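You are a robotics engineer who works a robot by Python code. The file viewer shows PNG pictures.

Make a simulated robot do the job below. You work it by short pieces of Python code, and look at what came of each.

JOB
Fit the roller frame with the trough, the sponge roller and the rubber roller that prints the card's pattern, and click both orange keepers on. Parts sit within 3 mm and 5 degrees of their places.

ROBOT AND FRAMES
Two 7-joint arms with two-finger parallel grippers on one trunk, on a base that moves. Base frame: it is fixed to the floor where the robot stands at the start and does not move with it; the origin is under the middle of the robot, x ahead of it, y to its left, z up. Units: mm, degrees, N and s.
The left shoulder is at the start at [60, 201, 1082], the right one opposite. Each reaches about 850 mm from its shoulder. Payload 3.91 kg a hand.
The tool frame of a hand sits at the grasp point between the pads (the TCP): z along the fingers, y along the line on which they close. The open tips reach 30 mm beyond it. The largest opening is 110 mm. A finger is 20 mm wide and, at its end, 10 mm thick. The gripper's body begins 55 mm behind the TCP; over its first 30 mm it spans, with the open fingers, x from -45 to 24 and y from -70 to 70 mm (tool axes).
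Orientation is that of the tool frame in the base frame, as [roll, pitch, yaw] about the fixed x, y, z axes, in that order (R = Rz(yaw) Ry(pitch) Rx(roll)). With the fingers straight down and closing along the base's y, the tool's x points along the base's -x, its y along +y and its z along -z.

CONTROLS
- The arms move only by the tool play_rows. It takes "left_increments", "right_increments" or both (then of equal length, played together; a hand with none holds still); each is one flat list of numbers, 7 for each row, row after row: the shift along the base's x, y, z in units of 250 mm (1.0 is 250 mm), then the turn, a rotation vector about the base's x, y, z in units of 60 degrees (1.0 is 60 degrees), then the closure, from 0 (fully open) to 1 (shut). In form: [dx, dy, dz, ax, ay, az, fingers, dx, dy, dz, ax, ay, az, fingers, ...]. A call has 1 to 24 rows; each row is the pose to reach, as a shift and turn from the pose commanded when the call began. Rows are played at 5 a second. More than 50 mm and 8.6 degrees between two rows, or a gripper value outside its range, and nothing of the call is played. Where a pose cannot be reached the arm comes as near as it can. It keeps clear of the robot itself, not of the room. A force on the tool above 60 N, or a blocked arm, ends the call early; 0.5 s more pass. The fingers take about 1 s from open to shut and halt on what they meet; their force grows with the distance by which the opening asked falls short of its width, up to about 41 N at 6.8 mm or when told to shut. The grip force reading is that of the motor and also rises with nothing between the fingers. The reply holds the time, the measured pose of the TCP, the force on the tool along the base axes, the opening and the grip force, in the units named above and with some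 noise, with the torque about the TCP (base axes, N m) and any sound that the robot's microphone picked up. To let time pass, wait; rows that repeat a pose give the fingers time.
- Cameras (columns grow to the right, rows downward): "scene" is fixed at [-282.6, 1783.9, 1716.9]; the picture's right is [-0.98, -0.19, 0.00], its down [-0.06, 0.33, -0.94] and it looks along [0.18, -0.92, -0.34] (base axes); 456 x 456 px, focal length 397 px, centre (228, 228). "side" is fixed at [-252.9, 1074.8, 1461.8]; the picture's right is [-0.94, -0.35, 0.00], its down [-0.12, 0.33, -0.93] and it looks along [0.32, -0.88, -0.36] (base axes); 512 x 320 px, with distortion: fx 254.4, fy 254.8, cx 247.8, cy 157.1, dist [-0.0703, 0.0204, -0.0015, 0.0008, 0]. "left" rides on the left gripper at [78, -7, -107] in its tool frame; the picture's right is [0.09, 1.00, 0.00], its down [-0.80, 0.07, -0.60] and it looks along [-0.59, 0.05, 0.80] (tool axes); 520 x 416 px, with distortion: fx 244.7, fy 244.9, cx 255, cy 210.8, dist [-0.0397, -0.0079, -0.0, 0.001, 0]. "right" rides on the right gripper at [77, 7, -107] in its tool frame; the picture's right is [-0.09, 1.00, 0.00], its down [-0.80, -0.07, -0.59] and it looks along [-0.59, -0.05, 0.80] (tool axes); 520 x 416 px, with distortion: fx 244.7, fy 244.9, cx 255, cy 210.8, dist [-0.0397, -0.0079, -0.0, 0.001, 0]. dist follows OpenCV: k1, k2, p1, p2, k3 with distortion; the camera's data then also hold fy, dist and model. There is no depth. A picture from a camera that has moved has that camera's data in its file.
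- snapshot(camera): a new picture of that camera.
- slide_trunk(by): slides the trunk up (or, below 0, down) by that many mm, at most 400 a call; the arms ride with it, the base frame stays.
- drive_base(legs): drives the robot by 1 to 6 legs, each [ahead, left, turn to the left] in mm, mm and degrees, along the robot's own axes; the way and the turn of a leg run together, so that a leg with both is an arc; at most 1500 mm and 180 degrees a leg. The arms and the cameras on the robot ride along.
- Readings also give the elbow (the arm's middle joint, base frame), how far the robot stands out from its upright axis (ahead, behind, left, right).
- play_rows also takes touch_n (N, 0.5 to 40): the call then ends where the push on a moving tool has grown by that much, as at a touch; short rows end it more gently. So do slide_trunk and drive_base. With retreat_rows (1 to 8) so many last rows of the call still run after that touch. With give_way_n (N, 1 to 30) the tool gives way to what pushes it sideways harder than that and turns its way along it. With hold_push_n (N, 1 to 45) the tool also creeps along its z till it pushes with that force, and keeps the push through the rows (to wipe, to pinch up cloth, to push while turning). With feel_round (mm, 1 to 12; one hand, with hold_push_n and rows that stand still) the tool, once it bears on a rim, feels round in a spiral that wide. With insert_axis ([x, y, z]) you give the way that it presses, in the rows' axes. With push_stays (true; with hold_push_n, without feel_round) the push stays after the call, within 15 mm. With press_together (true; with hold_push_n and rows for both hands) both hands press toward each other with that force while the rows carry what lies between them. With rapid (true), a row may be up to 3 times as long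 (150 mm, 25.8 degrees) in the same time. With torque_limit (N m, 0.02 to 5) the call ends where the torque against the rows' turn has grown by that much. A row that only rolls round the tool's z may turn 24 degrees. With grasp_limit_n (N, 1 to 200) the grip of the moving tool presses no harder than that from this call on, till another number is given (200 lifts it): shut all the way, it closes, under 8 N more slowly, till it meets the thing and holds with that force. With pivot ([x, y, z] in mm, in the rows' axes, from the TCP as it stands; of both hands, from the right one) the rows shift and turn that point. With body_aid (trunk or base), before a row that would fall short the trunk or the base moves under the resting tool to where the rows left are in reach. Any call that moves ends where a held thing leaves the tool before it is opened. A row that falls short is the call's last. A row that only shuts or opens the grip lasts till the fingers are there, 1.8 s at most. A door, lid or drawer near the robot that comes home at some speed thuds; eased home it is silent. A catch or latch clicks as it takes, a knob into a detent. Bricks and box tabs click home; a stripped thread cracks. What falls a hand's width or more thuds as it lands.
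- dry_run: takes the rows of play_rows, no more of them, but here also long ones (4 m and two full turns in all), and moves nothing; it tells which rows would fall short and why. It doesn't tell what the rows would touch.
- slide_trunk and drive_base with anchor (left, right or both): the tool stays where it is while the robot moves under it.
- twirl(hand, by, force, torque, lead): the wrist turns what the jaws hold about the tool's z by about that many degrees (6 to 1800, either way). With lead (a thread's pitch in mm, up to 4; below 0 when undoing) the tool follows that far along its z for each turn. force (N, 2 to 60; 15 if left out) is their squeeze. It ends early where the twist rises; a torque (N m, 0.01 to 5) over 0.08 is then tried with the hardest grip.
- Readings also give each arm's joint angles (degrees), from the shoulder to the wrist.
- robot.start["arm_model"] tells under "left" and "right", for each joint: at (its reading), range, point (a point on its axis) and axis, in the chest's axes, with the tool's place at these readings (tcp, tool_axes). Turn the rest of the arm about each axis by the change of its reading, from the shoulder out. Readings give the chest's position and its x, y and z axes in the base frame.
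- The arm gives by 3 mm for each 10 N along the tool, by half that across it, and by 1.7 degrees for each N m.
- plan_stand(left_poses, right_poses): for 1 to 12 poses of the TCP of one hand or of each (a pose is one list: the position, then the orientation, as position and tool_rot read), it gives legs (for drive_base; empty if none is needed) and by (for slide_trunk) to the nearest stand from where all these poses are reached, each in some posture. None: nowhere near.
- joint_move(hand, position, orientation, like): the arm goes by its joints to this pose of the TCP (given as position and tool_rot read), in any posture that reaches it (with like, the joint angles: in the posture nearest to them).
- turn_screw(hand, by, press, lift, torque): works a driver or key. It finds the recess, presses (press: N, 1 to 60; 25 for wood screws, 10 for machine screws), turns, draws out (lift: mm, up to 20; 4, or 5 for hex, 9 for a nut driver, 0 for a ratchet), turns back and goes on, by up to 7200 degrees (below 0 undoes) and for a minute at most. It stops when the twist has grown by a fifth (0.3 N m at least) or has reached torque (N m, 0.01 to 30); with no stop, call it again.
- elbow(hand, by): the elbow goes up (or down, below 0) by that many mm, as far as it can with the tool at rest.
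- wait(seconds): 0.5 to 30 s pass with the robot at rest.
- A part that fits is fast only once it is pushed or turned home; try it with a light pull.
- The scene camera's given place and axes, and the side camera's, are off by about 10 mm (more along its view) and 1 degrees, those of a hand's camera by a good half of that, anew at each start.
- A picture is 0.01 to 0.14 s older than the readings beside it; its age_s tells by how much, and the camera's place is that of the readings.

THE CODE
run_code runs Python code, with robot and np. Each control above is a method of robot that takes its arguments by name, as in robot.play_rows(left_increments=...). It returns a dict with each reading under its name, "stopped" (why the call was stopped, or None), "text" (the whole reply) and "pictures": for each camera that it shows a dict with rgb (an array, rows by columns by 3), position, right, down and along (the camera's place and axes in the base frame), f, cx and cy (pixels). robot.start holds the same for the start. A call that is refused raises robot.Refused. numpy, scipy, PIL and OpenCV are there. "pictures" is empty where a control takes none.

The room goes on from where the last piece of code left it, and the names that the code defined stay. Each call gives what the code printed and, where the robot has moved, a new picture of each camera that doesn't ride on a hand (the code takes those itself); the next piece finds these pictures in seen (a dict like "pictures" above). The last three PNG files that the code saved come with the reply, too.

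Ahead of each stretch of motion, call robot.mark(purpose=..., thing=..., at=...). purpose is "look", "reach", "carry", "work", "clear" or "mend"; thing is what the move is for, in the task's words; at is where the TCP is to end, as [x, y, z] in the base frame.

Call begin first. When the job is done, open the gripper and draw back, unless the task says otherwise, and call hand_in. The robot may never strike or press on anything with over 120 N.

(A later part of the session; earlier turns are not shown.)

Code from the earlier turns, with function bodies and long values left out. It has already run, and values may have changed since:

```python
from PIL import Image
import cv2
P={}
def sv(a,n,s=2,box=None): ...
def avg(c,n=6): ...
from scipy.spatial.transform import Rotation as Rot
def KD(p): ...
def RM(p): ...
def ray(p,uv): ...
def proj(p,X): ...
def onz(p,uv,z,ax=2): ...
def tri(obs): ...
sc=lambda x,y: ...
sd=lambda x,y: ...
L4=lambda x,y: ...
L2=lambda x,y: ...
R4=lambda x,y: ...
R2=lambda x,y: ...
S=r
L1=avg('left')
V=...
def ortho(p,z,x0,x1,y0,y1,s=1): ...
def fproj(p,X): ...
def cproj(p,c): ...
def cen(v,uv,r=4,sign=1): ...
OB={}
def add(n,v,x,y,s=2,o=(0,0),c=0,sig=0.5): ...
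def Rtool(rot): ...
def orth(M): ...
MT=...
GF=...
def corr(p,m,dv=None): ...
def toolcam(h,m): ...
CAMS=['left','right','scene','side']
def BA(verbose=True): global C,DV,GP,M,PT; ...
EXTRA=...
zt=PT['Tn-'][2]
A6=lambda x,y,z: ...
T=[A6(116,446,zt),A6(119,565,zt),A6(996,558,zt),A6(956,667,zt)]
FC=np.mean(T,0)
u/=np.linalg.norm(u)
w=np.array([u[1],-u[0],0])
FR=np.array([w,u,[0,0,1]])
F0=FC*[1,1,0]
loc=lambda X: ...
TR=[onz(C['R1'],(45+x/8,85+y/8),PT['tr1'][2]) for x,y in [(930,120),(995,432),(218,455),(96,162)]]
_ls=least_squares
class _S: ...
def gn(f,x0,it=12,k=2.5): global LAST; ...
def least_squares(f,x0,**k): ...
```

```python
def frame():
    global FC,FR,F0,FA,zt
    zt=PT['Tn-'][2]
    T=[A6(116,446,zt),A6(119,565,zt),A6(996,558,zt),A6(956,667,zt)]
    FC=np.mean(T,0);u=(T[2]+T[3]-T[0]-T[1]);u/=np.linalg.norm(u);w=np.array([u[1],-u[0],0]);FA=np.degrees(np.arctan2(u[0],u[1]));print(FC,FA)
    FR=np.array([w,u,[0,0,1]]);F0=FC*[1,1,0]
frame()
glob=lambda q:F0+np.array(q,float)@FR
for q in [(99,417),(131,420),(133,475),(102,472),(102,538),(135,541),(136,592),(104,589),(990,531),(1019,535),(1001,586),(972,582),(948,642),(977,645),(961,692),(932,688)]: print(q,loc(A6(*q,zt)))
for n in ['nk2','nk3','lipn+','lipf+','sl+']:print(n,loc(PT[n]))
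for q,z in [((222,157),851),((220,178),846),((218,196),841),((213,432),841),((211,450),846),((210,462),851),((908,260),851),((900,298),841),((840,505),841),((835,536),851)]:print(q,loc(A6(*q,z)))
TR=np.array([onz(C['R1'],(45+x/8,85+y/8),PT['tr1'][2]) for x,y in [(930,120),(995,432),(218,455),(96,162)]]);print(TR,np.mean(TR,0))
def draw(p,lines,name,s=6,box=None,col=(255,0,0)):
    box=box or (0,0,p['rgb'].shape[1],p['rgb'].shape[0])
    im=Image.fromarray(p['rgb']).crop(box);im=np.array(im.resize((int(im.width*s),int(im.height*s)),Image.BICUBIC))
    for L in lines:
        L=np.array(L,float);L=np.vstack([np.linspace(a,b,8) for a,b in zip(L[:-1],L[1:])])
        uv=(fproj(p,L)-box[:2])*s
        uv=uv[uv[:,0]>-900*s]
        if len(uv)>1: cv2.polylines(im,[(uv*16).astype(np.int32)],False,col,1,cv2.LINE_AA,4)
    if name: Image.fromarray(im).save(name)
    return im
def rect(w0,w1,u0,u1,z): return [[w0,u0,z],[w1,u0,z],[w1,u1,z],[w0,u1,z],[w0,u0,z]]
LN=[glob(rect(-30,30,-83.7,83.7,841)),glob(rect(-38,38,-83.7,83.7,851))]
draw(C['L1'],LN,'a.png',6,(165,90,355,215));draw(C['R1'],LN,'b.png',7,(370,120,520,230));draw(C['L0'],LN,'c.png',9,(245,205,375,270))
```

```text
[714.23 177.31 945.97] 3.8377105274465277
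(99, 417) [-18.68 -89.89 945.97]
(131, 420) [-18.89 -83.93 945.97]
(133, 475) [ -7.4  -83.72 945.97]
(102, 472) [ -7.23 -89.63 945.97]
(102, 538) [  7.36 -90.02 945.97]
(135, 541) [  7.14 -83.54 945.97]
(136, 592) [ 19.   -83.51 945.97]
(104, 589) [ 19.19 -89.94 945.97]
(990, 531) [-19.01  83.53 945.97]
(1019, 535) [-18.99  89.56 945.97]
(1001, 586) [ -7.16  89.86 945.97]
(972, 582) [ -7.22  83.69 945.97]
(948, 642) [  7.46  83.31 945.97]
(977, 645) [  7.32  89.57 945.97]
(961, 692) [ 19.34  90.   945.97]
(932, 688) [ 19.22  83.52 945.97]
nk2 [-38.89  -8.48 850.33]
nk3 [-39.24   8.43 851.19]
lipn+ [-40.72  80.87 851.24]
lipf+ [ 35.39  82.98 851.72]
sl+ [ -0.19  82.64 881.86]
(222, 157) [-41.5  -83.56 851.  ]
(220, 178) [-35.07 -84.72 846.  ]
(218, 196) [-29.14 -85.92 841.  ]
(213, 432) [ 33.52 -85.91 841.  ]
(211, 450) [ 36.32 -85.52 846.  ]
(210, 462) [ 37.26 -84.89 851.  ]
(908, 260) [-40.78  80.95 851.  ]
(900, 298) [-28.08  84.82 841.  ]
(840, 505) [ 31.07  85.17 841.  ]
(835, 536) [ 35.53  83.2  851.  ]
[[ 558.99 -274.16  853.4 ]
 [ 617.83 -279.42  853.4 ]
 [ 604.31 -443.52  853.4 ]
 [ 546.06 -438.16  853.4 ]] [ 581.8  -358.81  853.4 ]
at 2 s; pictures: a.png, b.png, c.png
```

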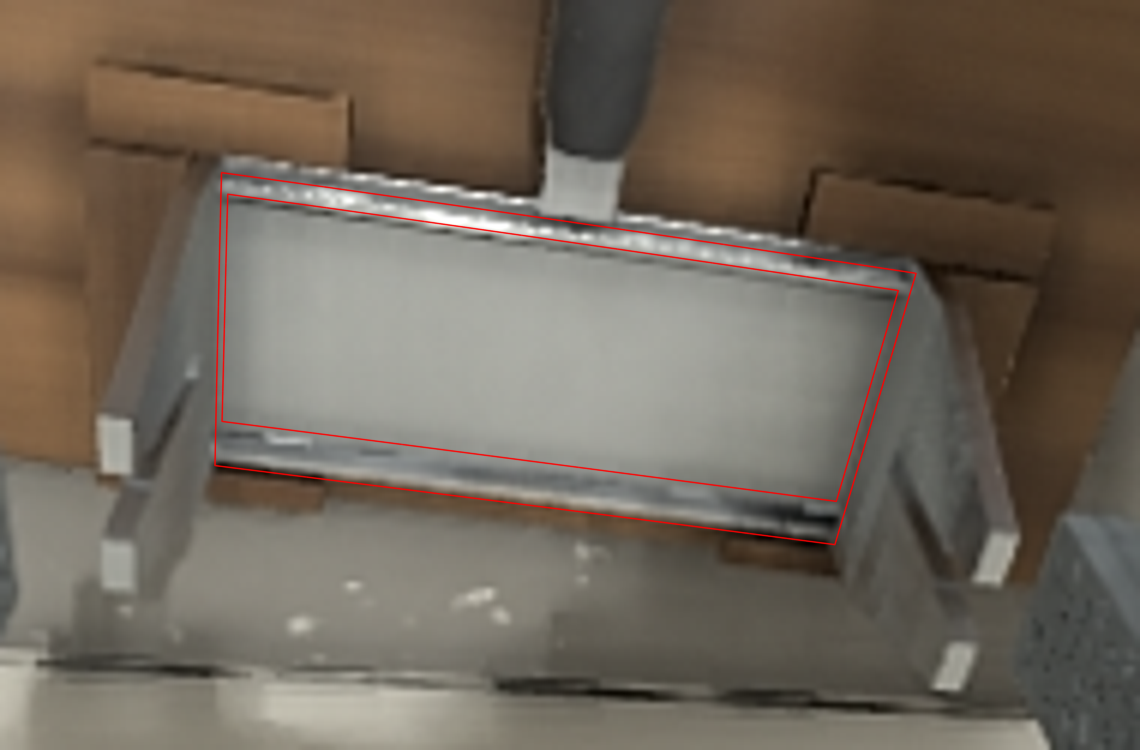

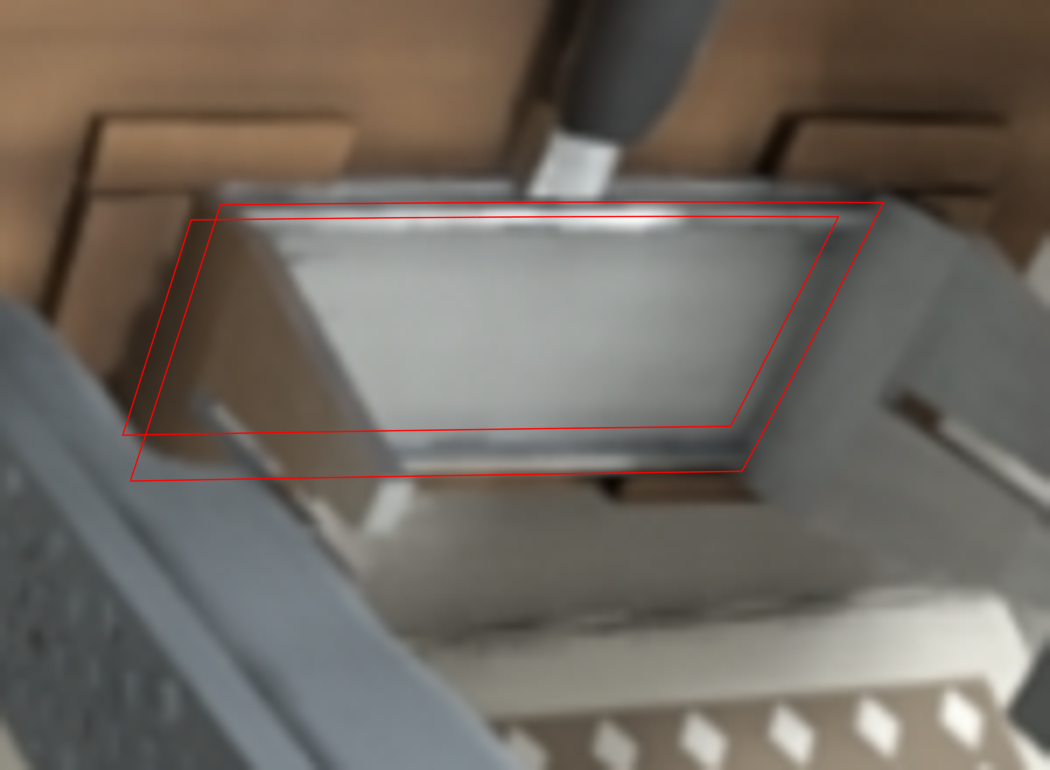

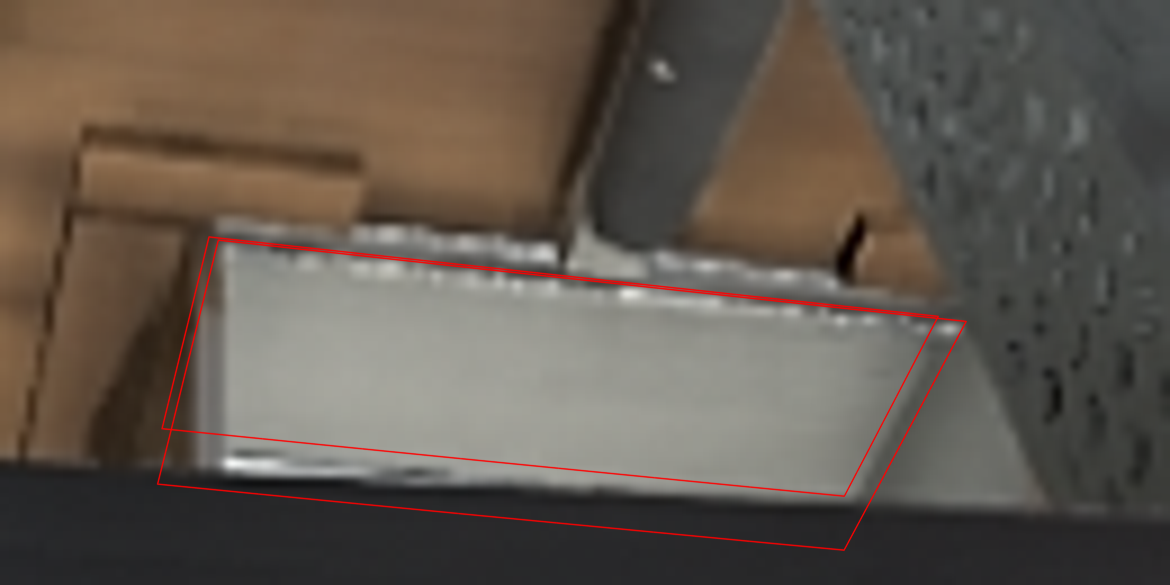

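```python
for n,cs in [('kA',[(511,97),(642,178),(611,232),(477,150)]),('kB',[(824,318),(871,345),(802,470),(755,445)])]:
    Q=np.array([onz(C['R1'],(170+x/7,90+y/7),840.2) for x,y in cs]);print(n,Q.mean(0),np.linalg.norm(Q-np.roll(Q,1,0),axis=1),[np.degrees(np.arctan2(d[1],d[0])).round(1) for d in Q-np.roll(Q,1,0)])
for q in [(83,677),(150,675),(770,663),(850,661),(160,990),(218,988),(753,978),(826,977)]: print(q,onz(C['R1'],(170+q[0]/7,90+q[1]/7),853))
mask=np.zeros((416,520),np.uint8);mask[3:-3,3:-3]=1
cv2.fillPoly(mask,[(np.array([(0,832),(0,740),(85,620),(68,575),(130,480),(160,475),(235,375),(300,323),(330,325),(336,380),(275,500),(722,522),(670,405),(683,350),(712,352),(740,400),(770,405),(845,525),(862,525),(920,632),(1040,832)])/2).astype(np.int32)],0)
dt=cv2.distanceTransform(mask,cv2.DIST_L2,3)
RD=Rtool([180,0,180])
def Rz(a): return Rot.from_euler('z',a,degrees=True).as_matrix()
def Ry(a): return Rot.from_euler('y',a,degrees=True).as_matrix()
def Rx(a): return Rot.from_euler('x',a,degrees=True).as_matrix()
def camat(h,pos,R):
    q=toolcam(h,M[h]);q['f']*=1+M[h][6]/100;q['fy']*=1+M[h][6]/100
    Rc=RM(q)@R.T;q['position']=np.array(pos)+R@q['position'];q['right'],q['down'],q['along']=Rc;return q
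keys=glob([[w,u,z] for u in(-87,87) for w,z in[(-20,946),(20,946),(0,975),(-35,850),(0,885)]])
hp=np.array([[0,65,30],[0,-65,30],[-45,70,-55],[-45,-70,-55],[24,70,-55],[24,-70,-55],[95,0,-107],[-50,50,-200],[-50,-50,-200],[50,-50,-200]])
rng=np.random.default_rng(0);best=[]
for i in range(60000):
    pos=rng.uniform([520,300,940],[760,520,1120]);yaw=rng.uniform(-80,20);tilt=rng.uniform(0,45);roll=rng.uniform(-30,10)
    R=Rz(yaw)@Ry(-tilt)@Rx(roll)@RD;H=pos+hp@R.T
    d=np.linalg.norm(np.maximum(0,np.maximum([640,-10,850]-H,H-[790,315,1400])),axis=1).min()
    wr=pos-205*R[:,2];ws=np.linalg.norm(wr-[261,321,1082])
    if d<70 or H[:,0].max()>790 or H[:,2].min()<910 or ws<300 or wr[1]<350:continue
    q=camat('left',pos,R);uv=fproj(q,keys)
    if (uv<0).any() or (uv[:,0]>519).any() or (uv[:,1]>415).any():continue
    if dt[uv[:,1].astype(int),uv[:,0].astype(int)].min()<6:continue
    s=[]
    for u in(-87,87):
        a=fproj(q,glob([[0,u,946],[0,u+1,946],[0,u,947]]));du=a[1]-a[0];dz=a[2]-a[0]
        s.append(abs(du[0]*dz[1]-du[1]*dz[0])/np.linalg.norm(dz))
    best.append((s[0]+s[1],s,pos,yaw,tilt,roll,ws,q['position']))
best.sort(key=lambda b:-b[0])
for b in best[:10]:print(np.round(b[1],2),b[2].round(),np.round(b[3:7]),b[7].round())
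```

```text
kA [ 595.14 -147.    840.2 ] [13.6  33.44 13.75 34.69] [np.float64(139.4), np.float64(53.6), np.float64(-35.4), np.float64(-126.7)]
kB [654.08 -92.92 840.2 ] [34.65 13.19 34.57 13.53] [np.float64(149.9), np.float64(55.4), np.float64(-29.5), np.float64(-124.1)]
(83, 677) [ 706.69 -283.34  853.  ]
(150, 675) [ 707.78 -265.77  853.  ]
(770, 663) [ 719.23 -106.5   853.  ]
(850, 661) [720.52 -86.16 853.  ]
(160, 990) [ 813.51 -289.81  853.  ]
(218, 988) [ 814.27 -272.43  853.  ]
(753, 978) [ 824.57 -115.4   853.  ]
(826, 977) [826.13 -94.2  853.  ]
[0.6 0.7] [ 554.  424. 1088.] [ 19.  24. -23. 306.] [ 436.  422. 1148.]
[0.61 0.69] [ 544.  416. 1104.] [ 19.  23. -20. 309.] [ 429.  409. 1168.]
[0.59 0.7 ] [ 551.  430. 1118.] [ 13.  22. -11. 331.] [ 438.  419. 1187.]
[0.57 0.69] [ 570.  423. 1114.] [ -0.  31.  -6. 316.] [ 448.  428. 1165.]
[0.56 0.68] [ 554.  427. 1088.] [ 19.  18. -24. 324.] [ 442.  426. 1159.]
[0.57 0.63] [ 527.  338. 1115.] [  8.   9.  -9. 330.] [ 432.  334. 1208.]
[0.54 0.66] [ 566.  438. 1107.] [  7.  25. -14. 335.] [ 449.  443. 1168.]
[0.52 0.67] [ 580.  433. 1117.] [ -7.  41.  -6. 306.] [ 453.  454. 1145.]
[0.56 0.63] [ 524.  423. 1114.] [ 18.  24. -23. 306.] [ 407.  422. 1174.]
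[0.5  0.69] [ 600.  465. 1041.] [  1.  41. -19. 314.] [ 472.  491. 1067.]
at 2 s; pictures: none, as the robot has not moved
```

```python
from scipy.spatial.transform import Slerp
GR={'left':0.,'right':0.};LOG=[]
def tcp_from(p,h):
    R=RM(p).T@MT[h][1]; return p['position']-R@MT[h][0],R
def pose(h):
    p=robot.snapshot(camera=h)['pictures'][h]; return tcp_from(p,h)
def smooth(pts,rad=40):
    pts=[np.array(p,float) for p in pts];out=[pts[0]]
    for a,b,c in zip(pts[:-2],pts[1:-1],pts[2:]):
        r1=min(rad,np.linalg.norm(b-a)/2);r2=min(rad,np.linalg.norm(c-b)/2)
        p=b+(a-b)/np.linalg.norm(a-b)*r1;q=b+(c-b)/np.linalg.norm(c-b)*r2
        for t in np.linspace(0,1,12):out.append((1-t)**2*p+2*t*(1-t)*b+t*t*q)
    out.append(pts[-1]);out=np.array(out);s=np.r_[0,np.cumsum(np.linalg.norm(np.diff(out,axis=0),axis=1)+1e-9)]
    return out,s
def ease(n,a=0.3):
    t=(np.arange(n)+.5)/n;v=np.minimum(1,np.minimum(t,1-t)/a);return np.cumsum(v)/v.sum()
def rows(h,wps,R1=None,g=None,n=10,rad=40,rs=(0,1),gs=(0,.7),start=None):
    p0,R0=start or pose(h);out,s=smooth([p0]+list(wps),rad);e=ease(n)
    X=np.stack([np.interp(e*s[-1],s,out[:,i]) for i in range(3)],1)
    rv=np.zeros(3) if R1 is None else Rot.from_matrix(R1@R0.T).as_rotvec(degrees=True)
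    er=np.clip((e-rs[0])/(rs[1]-rs[0]),0,1);g0=GR[h];g=g0 if g is None else g
    eg=np.clip((e-gs[0])/(gs[1]-gs[0]),0,1)
    A=np.c_[(X-p0)/250,er[:,None]*rv/60,g0+(g-g0)*eg]
    D=np.diff(np.vstack([np.zeros(7),A]),axis=0)
    print(h,'max step %.1f mm %.1f deg'%(np.linalg.norm(D[:,:3],axis=1).max()*250,np.linalg.norm(D[:,3:6],axis=1).max()*60))
    return A
def show(r,hs=('right',)):
    print('t',r['t'],'stopped',r['stopped'],{k:r[k] for k in r if k not in robot.start and k!='pictures'})
    for h in hs:print(h,r[h+'_position'],r[h+'_tool_rot'],'F',r[h+'_contact_force'],'T',r[h+'_torque'],'w',r[h+'_gripper_width'],'gf',r[h+'_gripper_force'],'q',r[h+'_joint angles'])
def play(right=None,left=None,dry=False,**k):
    global S
    if right is not None:k['right_increments']=np.ravel(right).tolist()
    if left is not None:k['left_increments']=np.ravel(left).tolist()
    if dry: print(robot.dry_run(**k)['text']);return
    S=r=robot.play_rows(**k)
    hs=[h for h,a in(('left',left),('right',right)) if a is not None]
    for h,a in(('left',left),('right',right)):
        if a is not None:GR[h]=float(np.ravel(a)[-1])
    show(r,hs)
    for h in hs:
        p,R=pose(h);LOG.append((h,p,R,np.array(r[h+'_position']),Rtool(r[h+'_tool_rot'])));print(' cam-derived',p,Rot.from_matrix(R).as_euler('xyz',degrees=True),'loc',loc(p))
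    return r
op=lambda w:1-w/110
TC=TR.mean(0);ta=4.65;tu=np.array([np.sin(np.radians(ta)),np.cos(np.radians(ta)),0])
tg=TC-8*tu
RL=Rz(3)@Ry(-28)@Rx(-6)@RD
AL=rows('left',[[562,425,1115]],RL,n=16)
AR=rows('right',[[tg[0],tg[1],1000],[tg[0],tg[1],935]],Rz(90-ta)@RD,op(80),n=16,rad=80)
play(AR,AL,dry=True)
print(fproj(camat('left',[562,425,1115],RL),keys))
```

```text
left max step 24.3 mm 2.6 deg
right max step 29.4 mm 7.6 deg
every row is in reach
[[ 22.57 103.76]
 [ 39.31 124.28]
 [ 20.54 129.67]
 [ 51.5   51.16]
 [ 51.91  85.95]
 [145.92 125.29]
 [152.49 144.51]
 [142.69 151.31]
 [164.83  70.62]
 [162.04 105.54]]
at 2 s; pictures: scene, side
```

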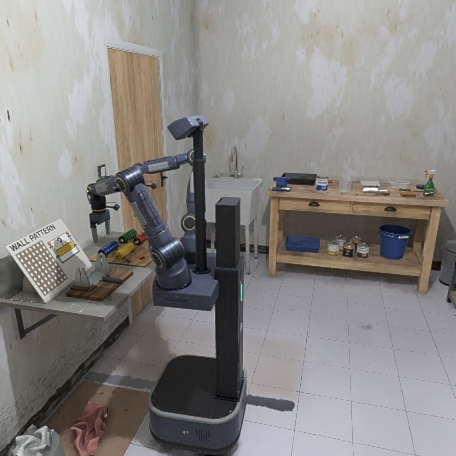

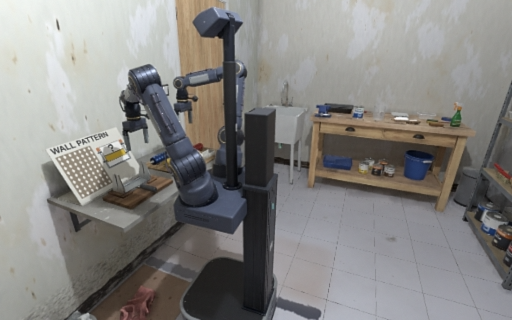

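```python
robot.mark(purpose="reach",thing="trough",at=[float(tg[0]),float(tg[1]),870])
r=play(AR,AL)
def view(n,h,k=4):
    p=avg(h,k);V[n]=(p,h);q=corr(p,M[h]);q['fy']=q.get('fy',q['f'])*(1+M[h][6]/100);q['f']*=1+M[h][6]/100;C[n]=q;return q
view('R2','right');view('L2','left')
def framelines():
    L=[rect(-30,30,-83.7,83.7,843)]
    for s in(-1,1):
        for t in(-1,1):L.append(rect(7.3*t,19*t,83.7*s,89.7*s,zt))
        L.append([[0,83.7*s,882],[0,83.7*s,zt]])
    return [glob(l) for l in L]
draw(C['R2'],[np.vstack([TR,TR[:1]])],'a.png',2.5);draw(C['L2'],framelines(),'b.png',5,(0,0,260,208));sv(C['L2'],'c.png',5,(0,0,260,208))
```

```text
t 6.5 stopped None {"left joints allow a turn about the tool's z of": [210.0, -250.0], "right joints allow a turn about the tool's z of": [340.0, -70.0]}
left [560.2, 424.3, 1114.8] [-174.2, 28.2, -177.1] F [0.5, -1.0, 0.2] T [0.03, 0.02, 0.03] w 110.1 gf 0.1 q [-19.5, -18.8, -23.2, 122.0, -25.1, 47.5, 4.6]
right [580.0, -367.6, 935.1] [179.7, -0.1, -94.7] F [0.8, 0.0, -0.5] T [0.0, 0.02, 0.01] w 80.9 gf 0.1 q [38.5, 23.6, 1.2, 96.6, -21.7, 49.5, -110.3]
 cam-derived [ 561.2   424.51 1114.85] [-174.12   28.17 -177.22] loc [-169.23  236.4  1114.85]
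 cam-derived [ 578.87 -367.94  934.68] [179.68  -0.06 -94.52] loc [ -98.57 -553.09  934.68]
at 7 s; pictures: scene, side, a.png, b.png, c.png
```

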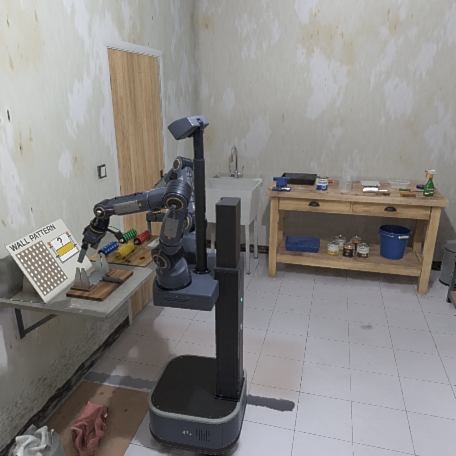

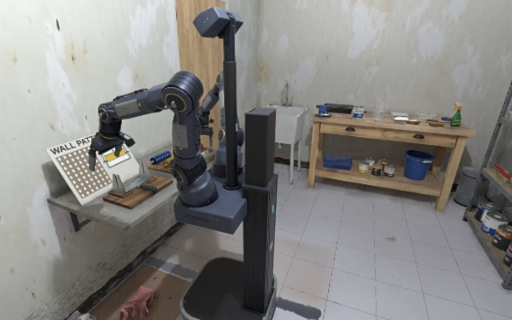

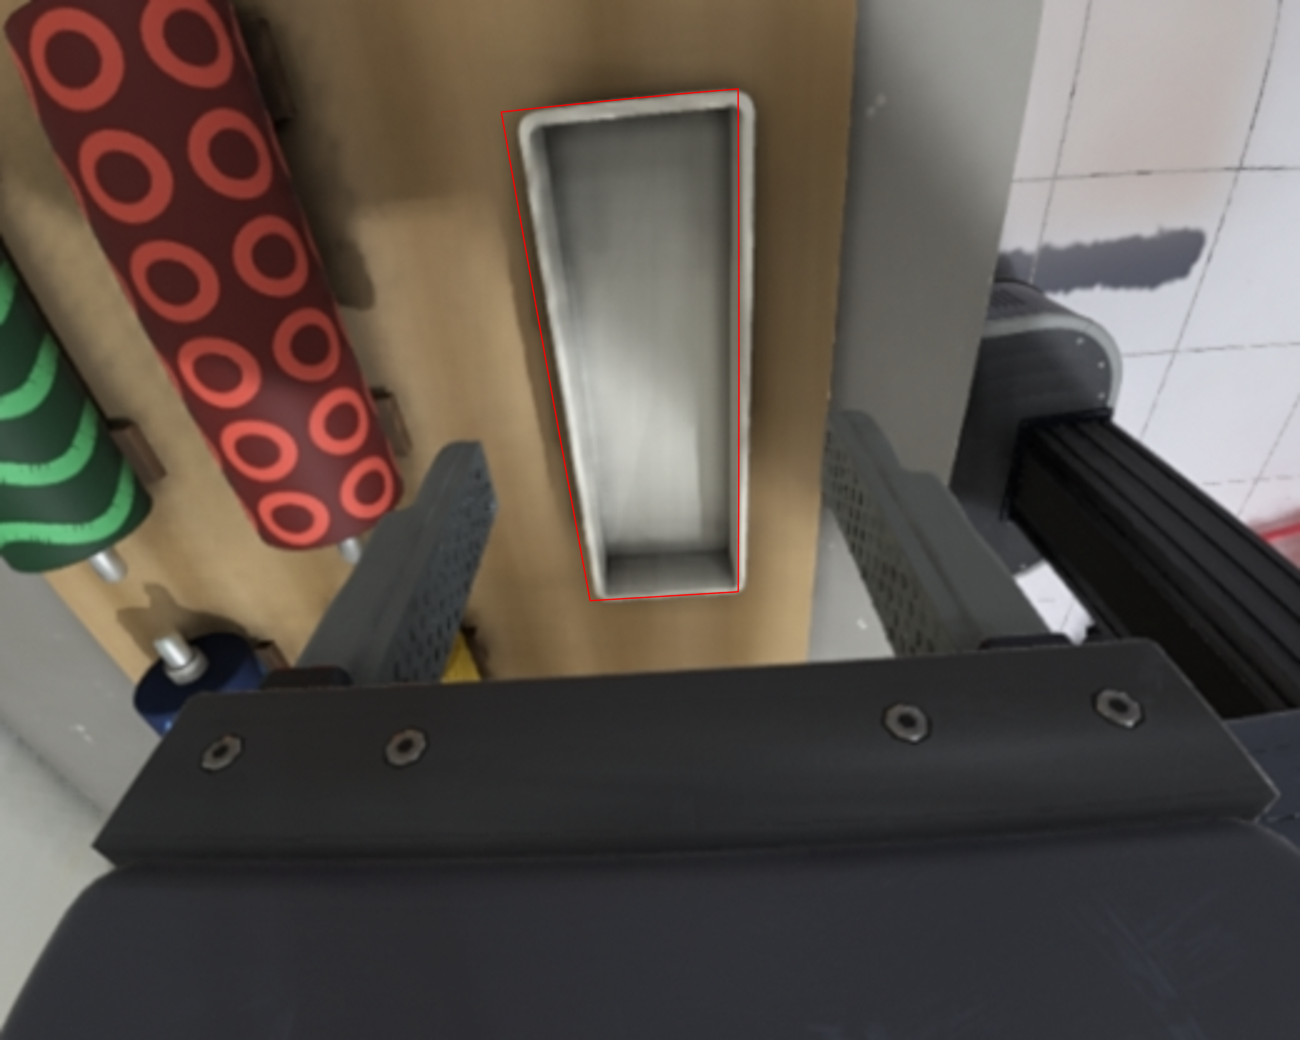

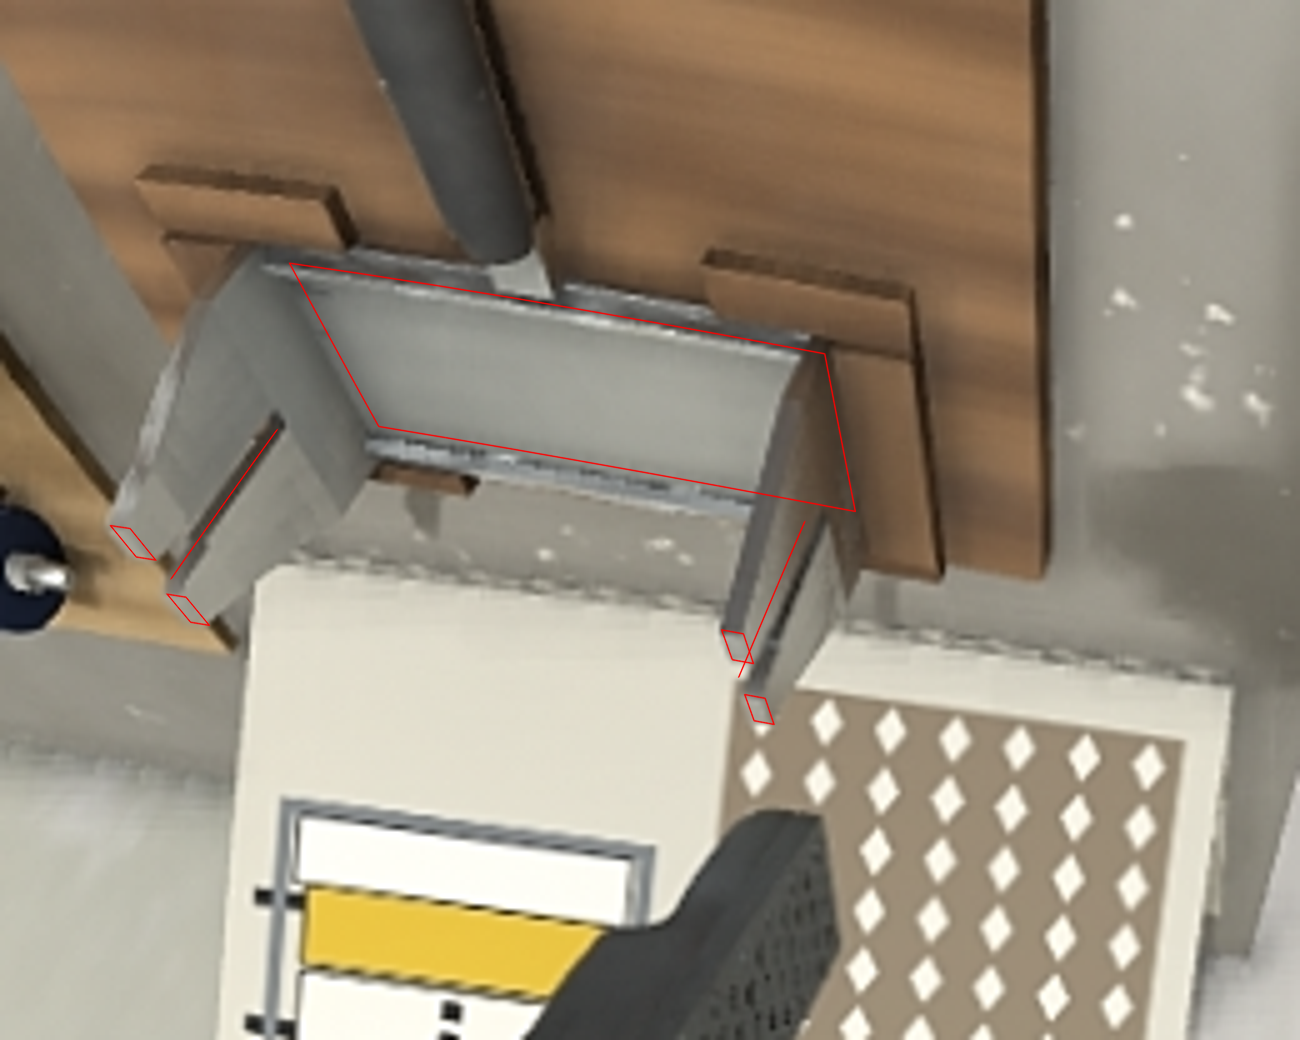

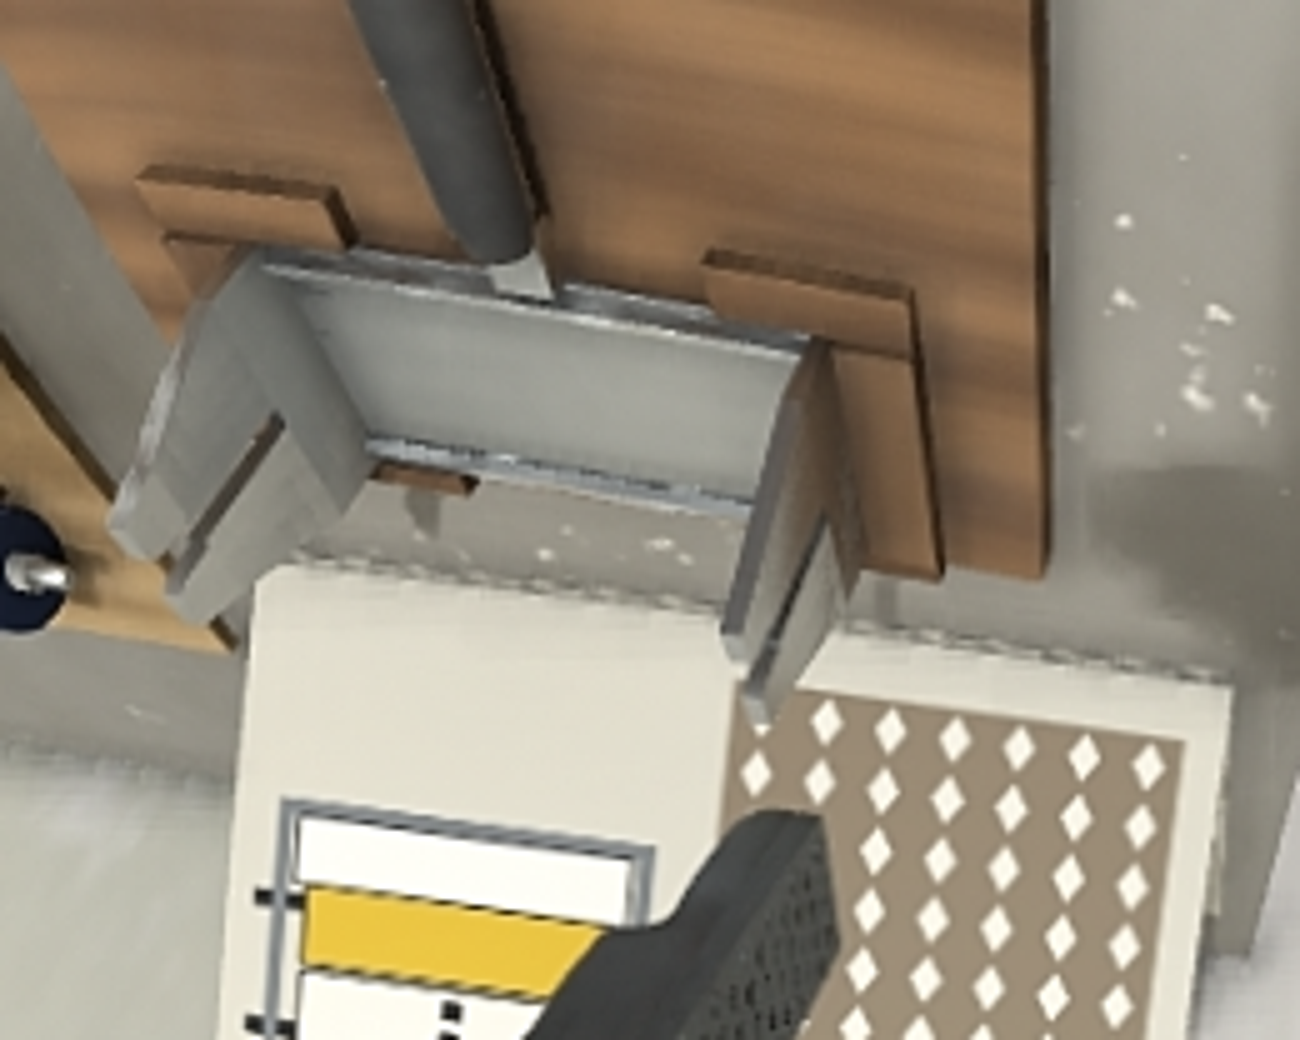

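```python
r2=[(188,38),(230,153),(270,256),(307,344),(339,421),(367,486),(76,59),(126,176),(174,280),(219,372),(258,450),(293,517)]
r0=[(238,466),(283,465),(327,464),(371,464),(416,463),(461,462),(242,509),(286,509),(330,509),(373,508),(417,508),(462,507)]
r1=[(8,648),(60,646),(113,643),(168,641),(221,639),(274,637),(10,708),(62,705),(114,702),(168,700),(221,697),(273,695)]
for i in range(12):
    add(f'rr{i}','R2',*r2[i],2.5,sig=.8);add(f'rr{i}','R0',*r0[i],4,(110,140),sig=.7);add(f'rr{i}','R1',r1[i][0],r1[i][1]-520,4,(70,150),sig=.7)
for i,q in enumerate([(891,729),(955,738),(1019,748),(1084,757)]): add(f'cd{i+3}','L2',*q,5,c=6)
add('hs','L2',382,84,5,c=2);add('j1','L2',136,180,5);add('j2','L2',702,263,5);add('bt+','L2',60,577,5)
add('Tn-','L2',129,539,5);add('Tn+','L2',736,647,5);add('Tf+','L2',757,708,5)
add('Tf-','L2',186,607,5);add('Tf-','L1',119,565,6,(165,90),sig=.3)
add('nk3','L2',553,300,5);add('nk2','L2',500,292,5)
for i,q in enumerate([(1123,220),(1122,298),(1218,313),(1197,397),(1256,404),(545,554),(660,544),(1161,429)]):
    uv=cen('L2',np.array(q)/5,3.5);X=onz(C['L2'],uv,817.4);u1=fproj(C['L1'],X)[0];c1=cen('L1',u1,3.5);print(X,c1-u1)
    add(f'Sx{i}','L2',*uv,1,sig=.3);add(f'Sx{i}','L1',*c1,1,sig=.3)
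u=fproj(C['L2'],PT['S4'])[0];print(u);add('S4','L2',*u,1,c=4.5)
BA(False);print({k:DV[k] for k in DV});frame()
sv(C['R2'],'a.png',5,(160,20,360,270))
sv(ortho(C['R2'],PT['tr1'][2],530,640,-470,-250,5),'b.png',1)
for n in ['tr1','tr2','tr3','t1','S1','kA','yt+']:print(n,PT[n])
```

```text
[653.02 351.4  817.4 ] [ 1.09 -0.57]
[676.5  350.32 817.4 ] [ 1.31 -0.47]
[676.94 379.47 817.4 ] [ 0.82 -0.71]
[706.4  373.14 817.4 ] [ 0.99 -0.56]
[705.43 392.53 817.4 ] [ 1.06 -0.49]
[817.65 106.2  817.4 ] [ 1.14 -0.52]
[803.4  161.08 817.4 ] [ 1.18 -0.59]
[720.61 361.79 817.4 ] [ 1.32 -0.62]
[275.58  42.08]
cost 47.85841708679155 221 g [ 23.07  45.13  24.78 -63.66   9.35  -9.19  29.1 ]
left [-0.06 -0.18 -0.59  0.31 -0.2  -0.62 -0.12]
right [-0.34  0.54  0.02 -2.42 -2.01  7.83  0.26]
scene [ -0.99   0.14   0.14  -1.43   0.06 -10.37  -0.03]
side [ 0.28 -0.04  0.03  3.29  1.68  5.2   0.  ]
L0 rms 0.31 []
R0 rms 0.24 []
L1 rms 0.15 []
R1 rms 0.29 [('rr6', [0.4, -1.4])]
sc rms 0.29 []
sd rms 0.16 []
R2 rms 0.18 []
L2 rms 0.19 []
gleft rms 0.34 [('b+', [-0.4, -1.1])]
gright rms 0.26 []
{'L0': array([ 0.06,  0.01, -0.03, -0.09,  0.02,  0.46]), 'R0': array([ 0.01, -0.04, -0.04,  0.  ,  0.26,  0.16]), 'L1': array([-0.01,  0.04, -0.01, -0.14, -0.2 , -0.37]), 'R1': array([-0.08,  0.06, -0.03,  0.11, -0.22, -0.55]), 'R2': array([-0.  ,  0.02,  0.03,  0.28, -0.  ,  0.29]), 'L2': array([-0.  , -0.06,  0.  , -0.16,  0.14,  0.03])}
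[713.97 177.02 945.44] 3.9545901425457353
tr1 [ 557.86 -273.73  853.43]
tr2 [ 616.43 -278.88  853.43]
tr3 [ 602.2  -442.4   853.44]
t1 [537.65 -57.07 826.84]
S1 [ 489.58 -265.49  817.9 ]
kA [ 593.63 -147.04  840.39]
yt+ [718.09 -86.34 853.35]
at 7 s; pictures: a.png, b.png
```

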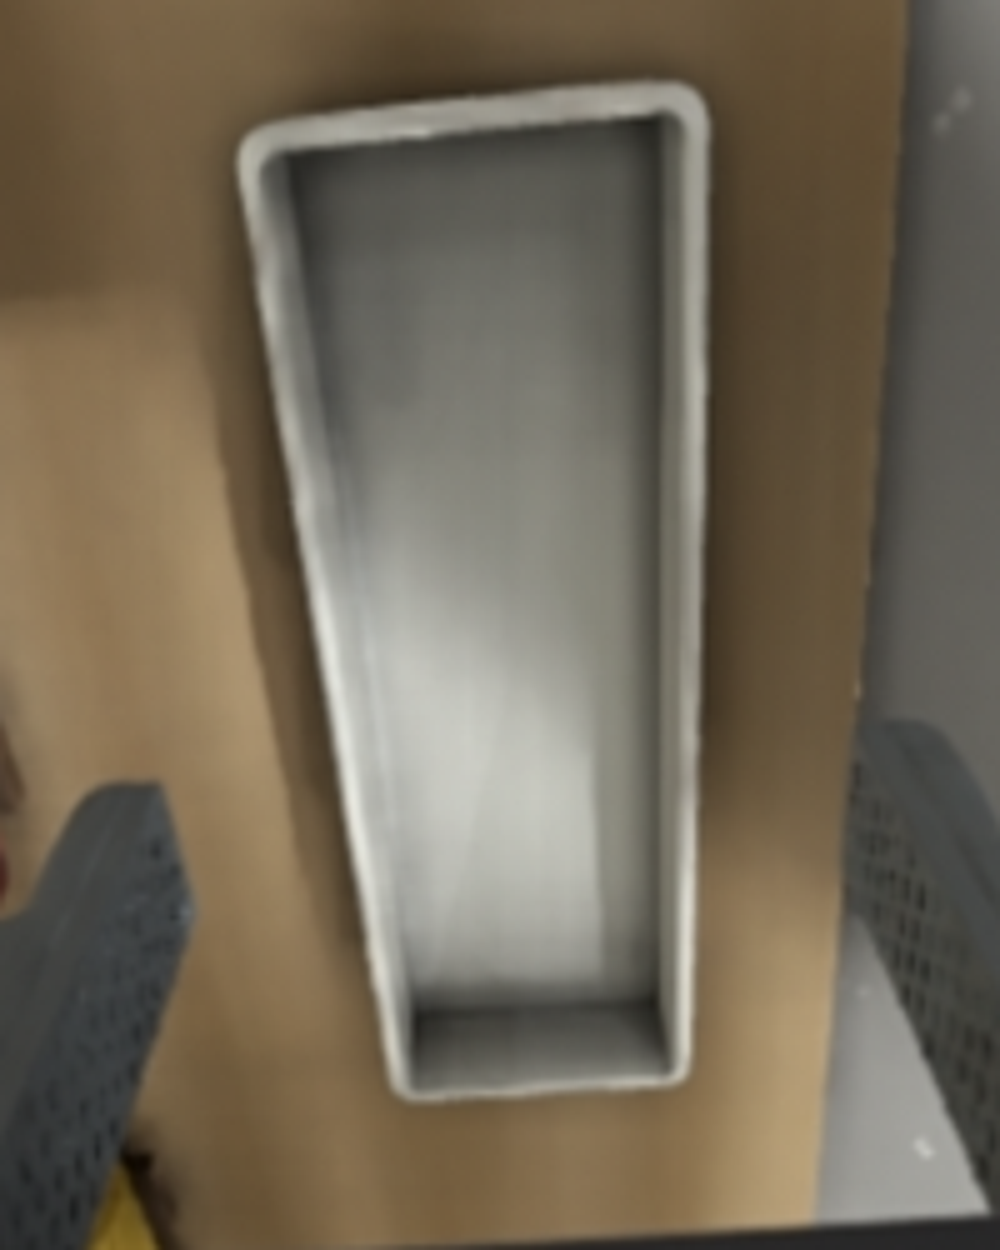

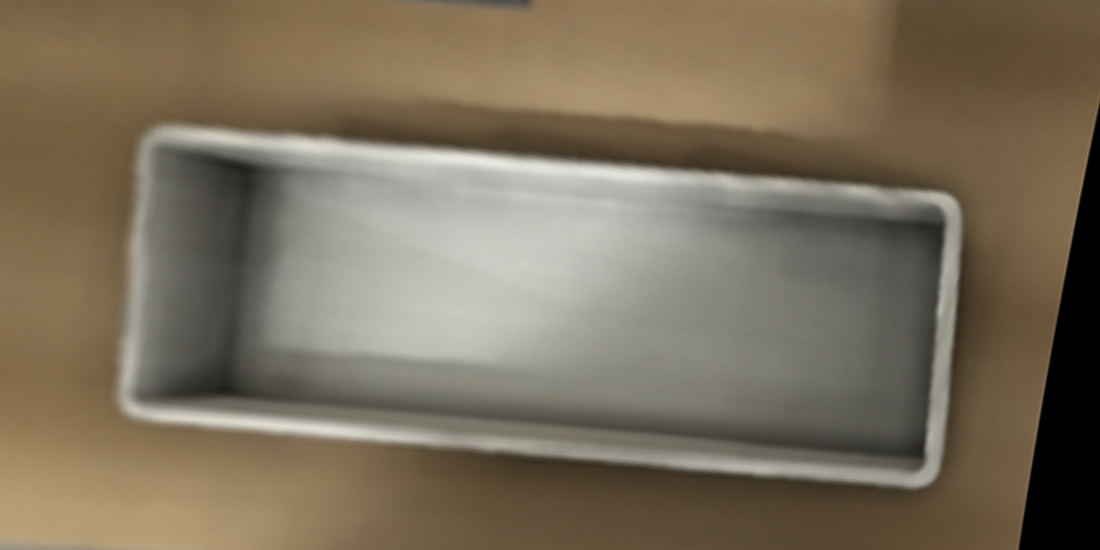

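```python
ta=4.9
robot.mark(purpose="reach",thing="trough",at=[578.3,-366,868.5])
def hold(A,g,n=1):
    B=np.repeat(A[-1:],n,0);B[:,6]=g;return np.vstack([A,B])
A=rows('right',[[578.2,-366,868.5]],Rz(90-ta)@RD,None,n=6)
r=play(hold(A,1),grasp_limit_n=18)
view('R3','right');sv(C['R3'],'a.png',2.5)
```

```text
right max step 15.7 mm 0.1 deg
t 9.9 stopped None {"right joints allow a turn about the tool's z of": [350.0, -80.0]}
right [579.3, -365.3, 868.1] [-179.7, -0.1, -95.1] F [1.1, 0.1, 2.0] T [0.04, -0.01, -0.03] w 58.4 gf 15.0 q [39.7, 31.2, -0.5, 98.4, -23.7, 39.3, -108.2]
 cam-derived [ 578.5  -366.6   868.86] [-179.73    0.02  -95.05] loc [ -97.66 -551.67  868.86]
at 10 s; pictures: scene, side, a.png
```

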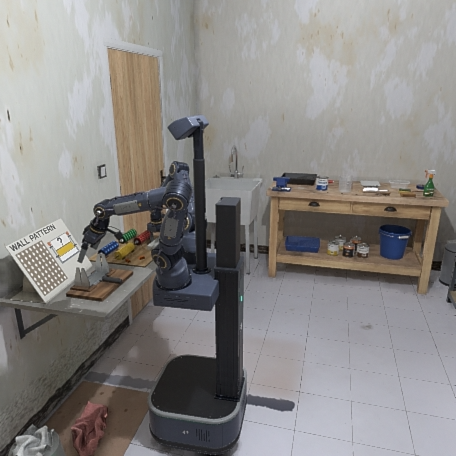

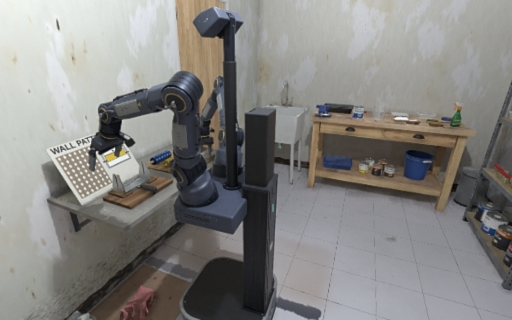

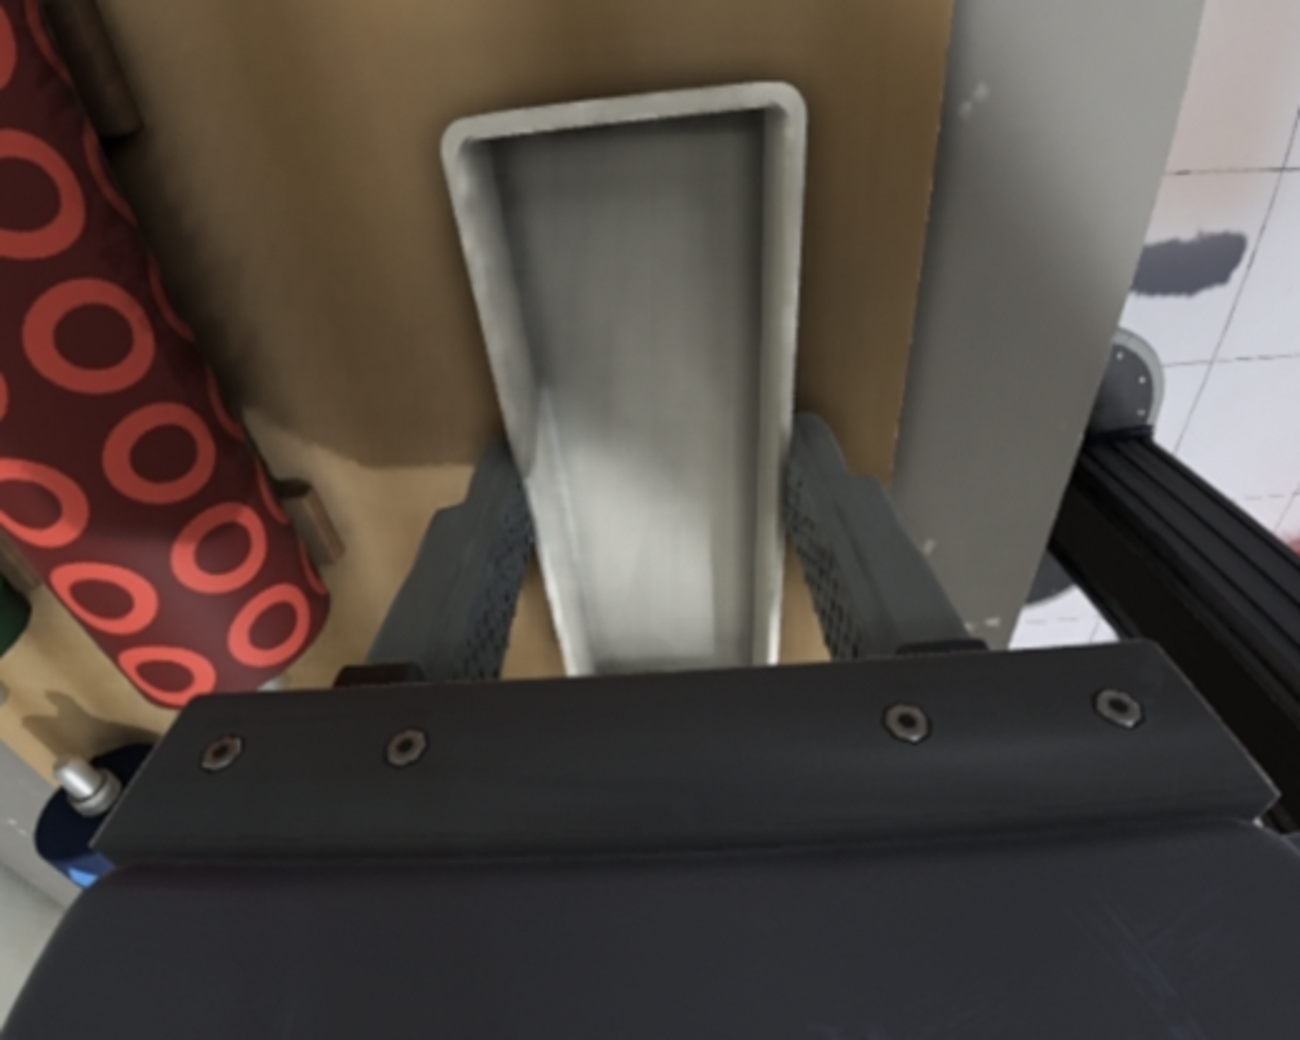

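```python
def tcam(p=None):
    q=camat('right',[0,0,0],np.eye(3))
    if p is not None:q['rgb']=p['rgb']
    return q
for q in [(480,116),(760,83),(445,170),(568,672),(806,130),(777,660)]:print(q,onz(tcam(),np.array(q)/2.5,15.2))
for i,q in [(2,(88,336)),(3,(159,453)),(4,(218,548)),(5,(269,626)),(10,(103,598)),(11,(167,677))]: add(f'rr{i}','R3',*q,2.5,sig=1.2)
RF=Rz(90-3.9)@RD
t=glob([0,-8,1000])
A=rows('right',[[580,-366,960],[t[0]-25,t[1]-190,1040],[t[0],t[1],1040],t],RF,None,n=22,rad=70)
play(A,dry=True)
robot.mark(purpose="carry",thing="trough",at=glob([0,-8,885]).tolist())
r=play(A)
view('R4','right');view('L4','left')
draw(C['R4'],framelines(),'a.png',2.5);draw(C['L4'],framelines(),'b.png',5,(0,0,260,208))
```

```text
(480, 116) [ 73.69 -22.16  15.2 ]
(760, 83) [73.84 21.97 15.2 ]
(445, 170) [ 66.77 -29.73  15.2 ]
(568, 672) [-57.52 -29.09  15.2 ]
(806, 130) [66.85 29.37 15.2 ]
(777, 660) [-57.55  29.29  15.2 ]
right max step 43.1 mm 0.1 deg
every row is in reach
t 15.5 stopped None {"right joints allow a turn about the tool's z of": [260.0, -150.0]}
right [714.4, 170.2, 999.6] [180.0, 0.2, -94.2] F [0.1, -0.5, -1.1] T [-0.04, -0.01, -0.02] w 58.4 gf 15.1 q [-24.6, 53.9, 12.9, 70.3, -28.7, 70.6, -39.6]
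 cam-derived [ 714.15  171.12 1000.64] [-179.97    0.18  -94.21] loc [   0.59   -5.87 1000.64]
at 15 s; pictures: scene, side, a.png, b.png
```

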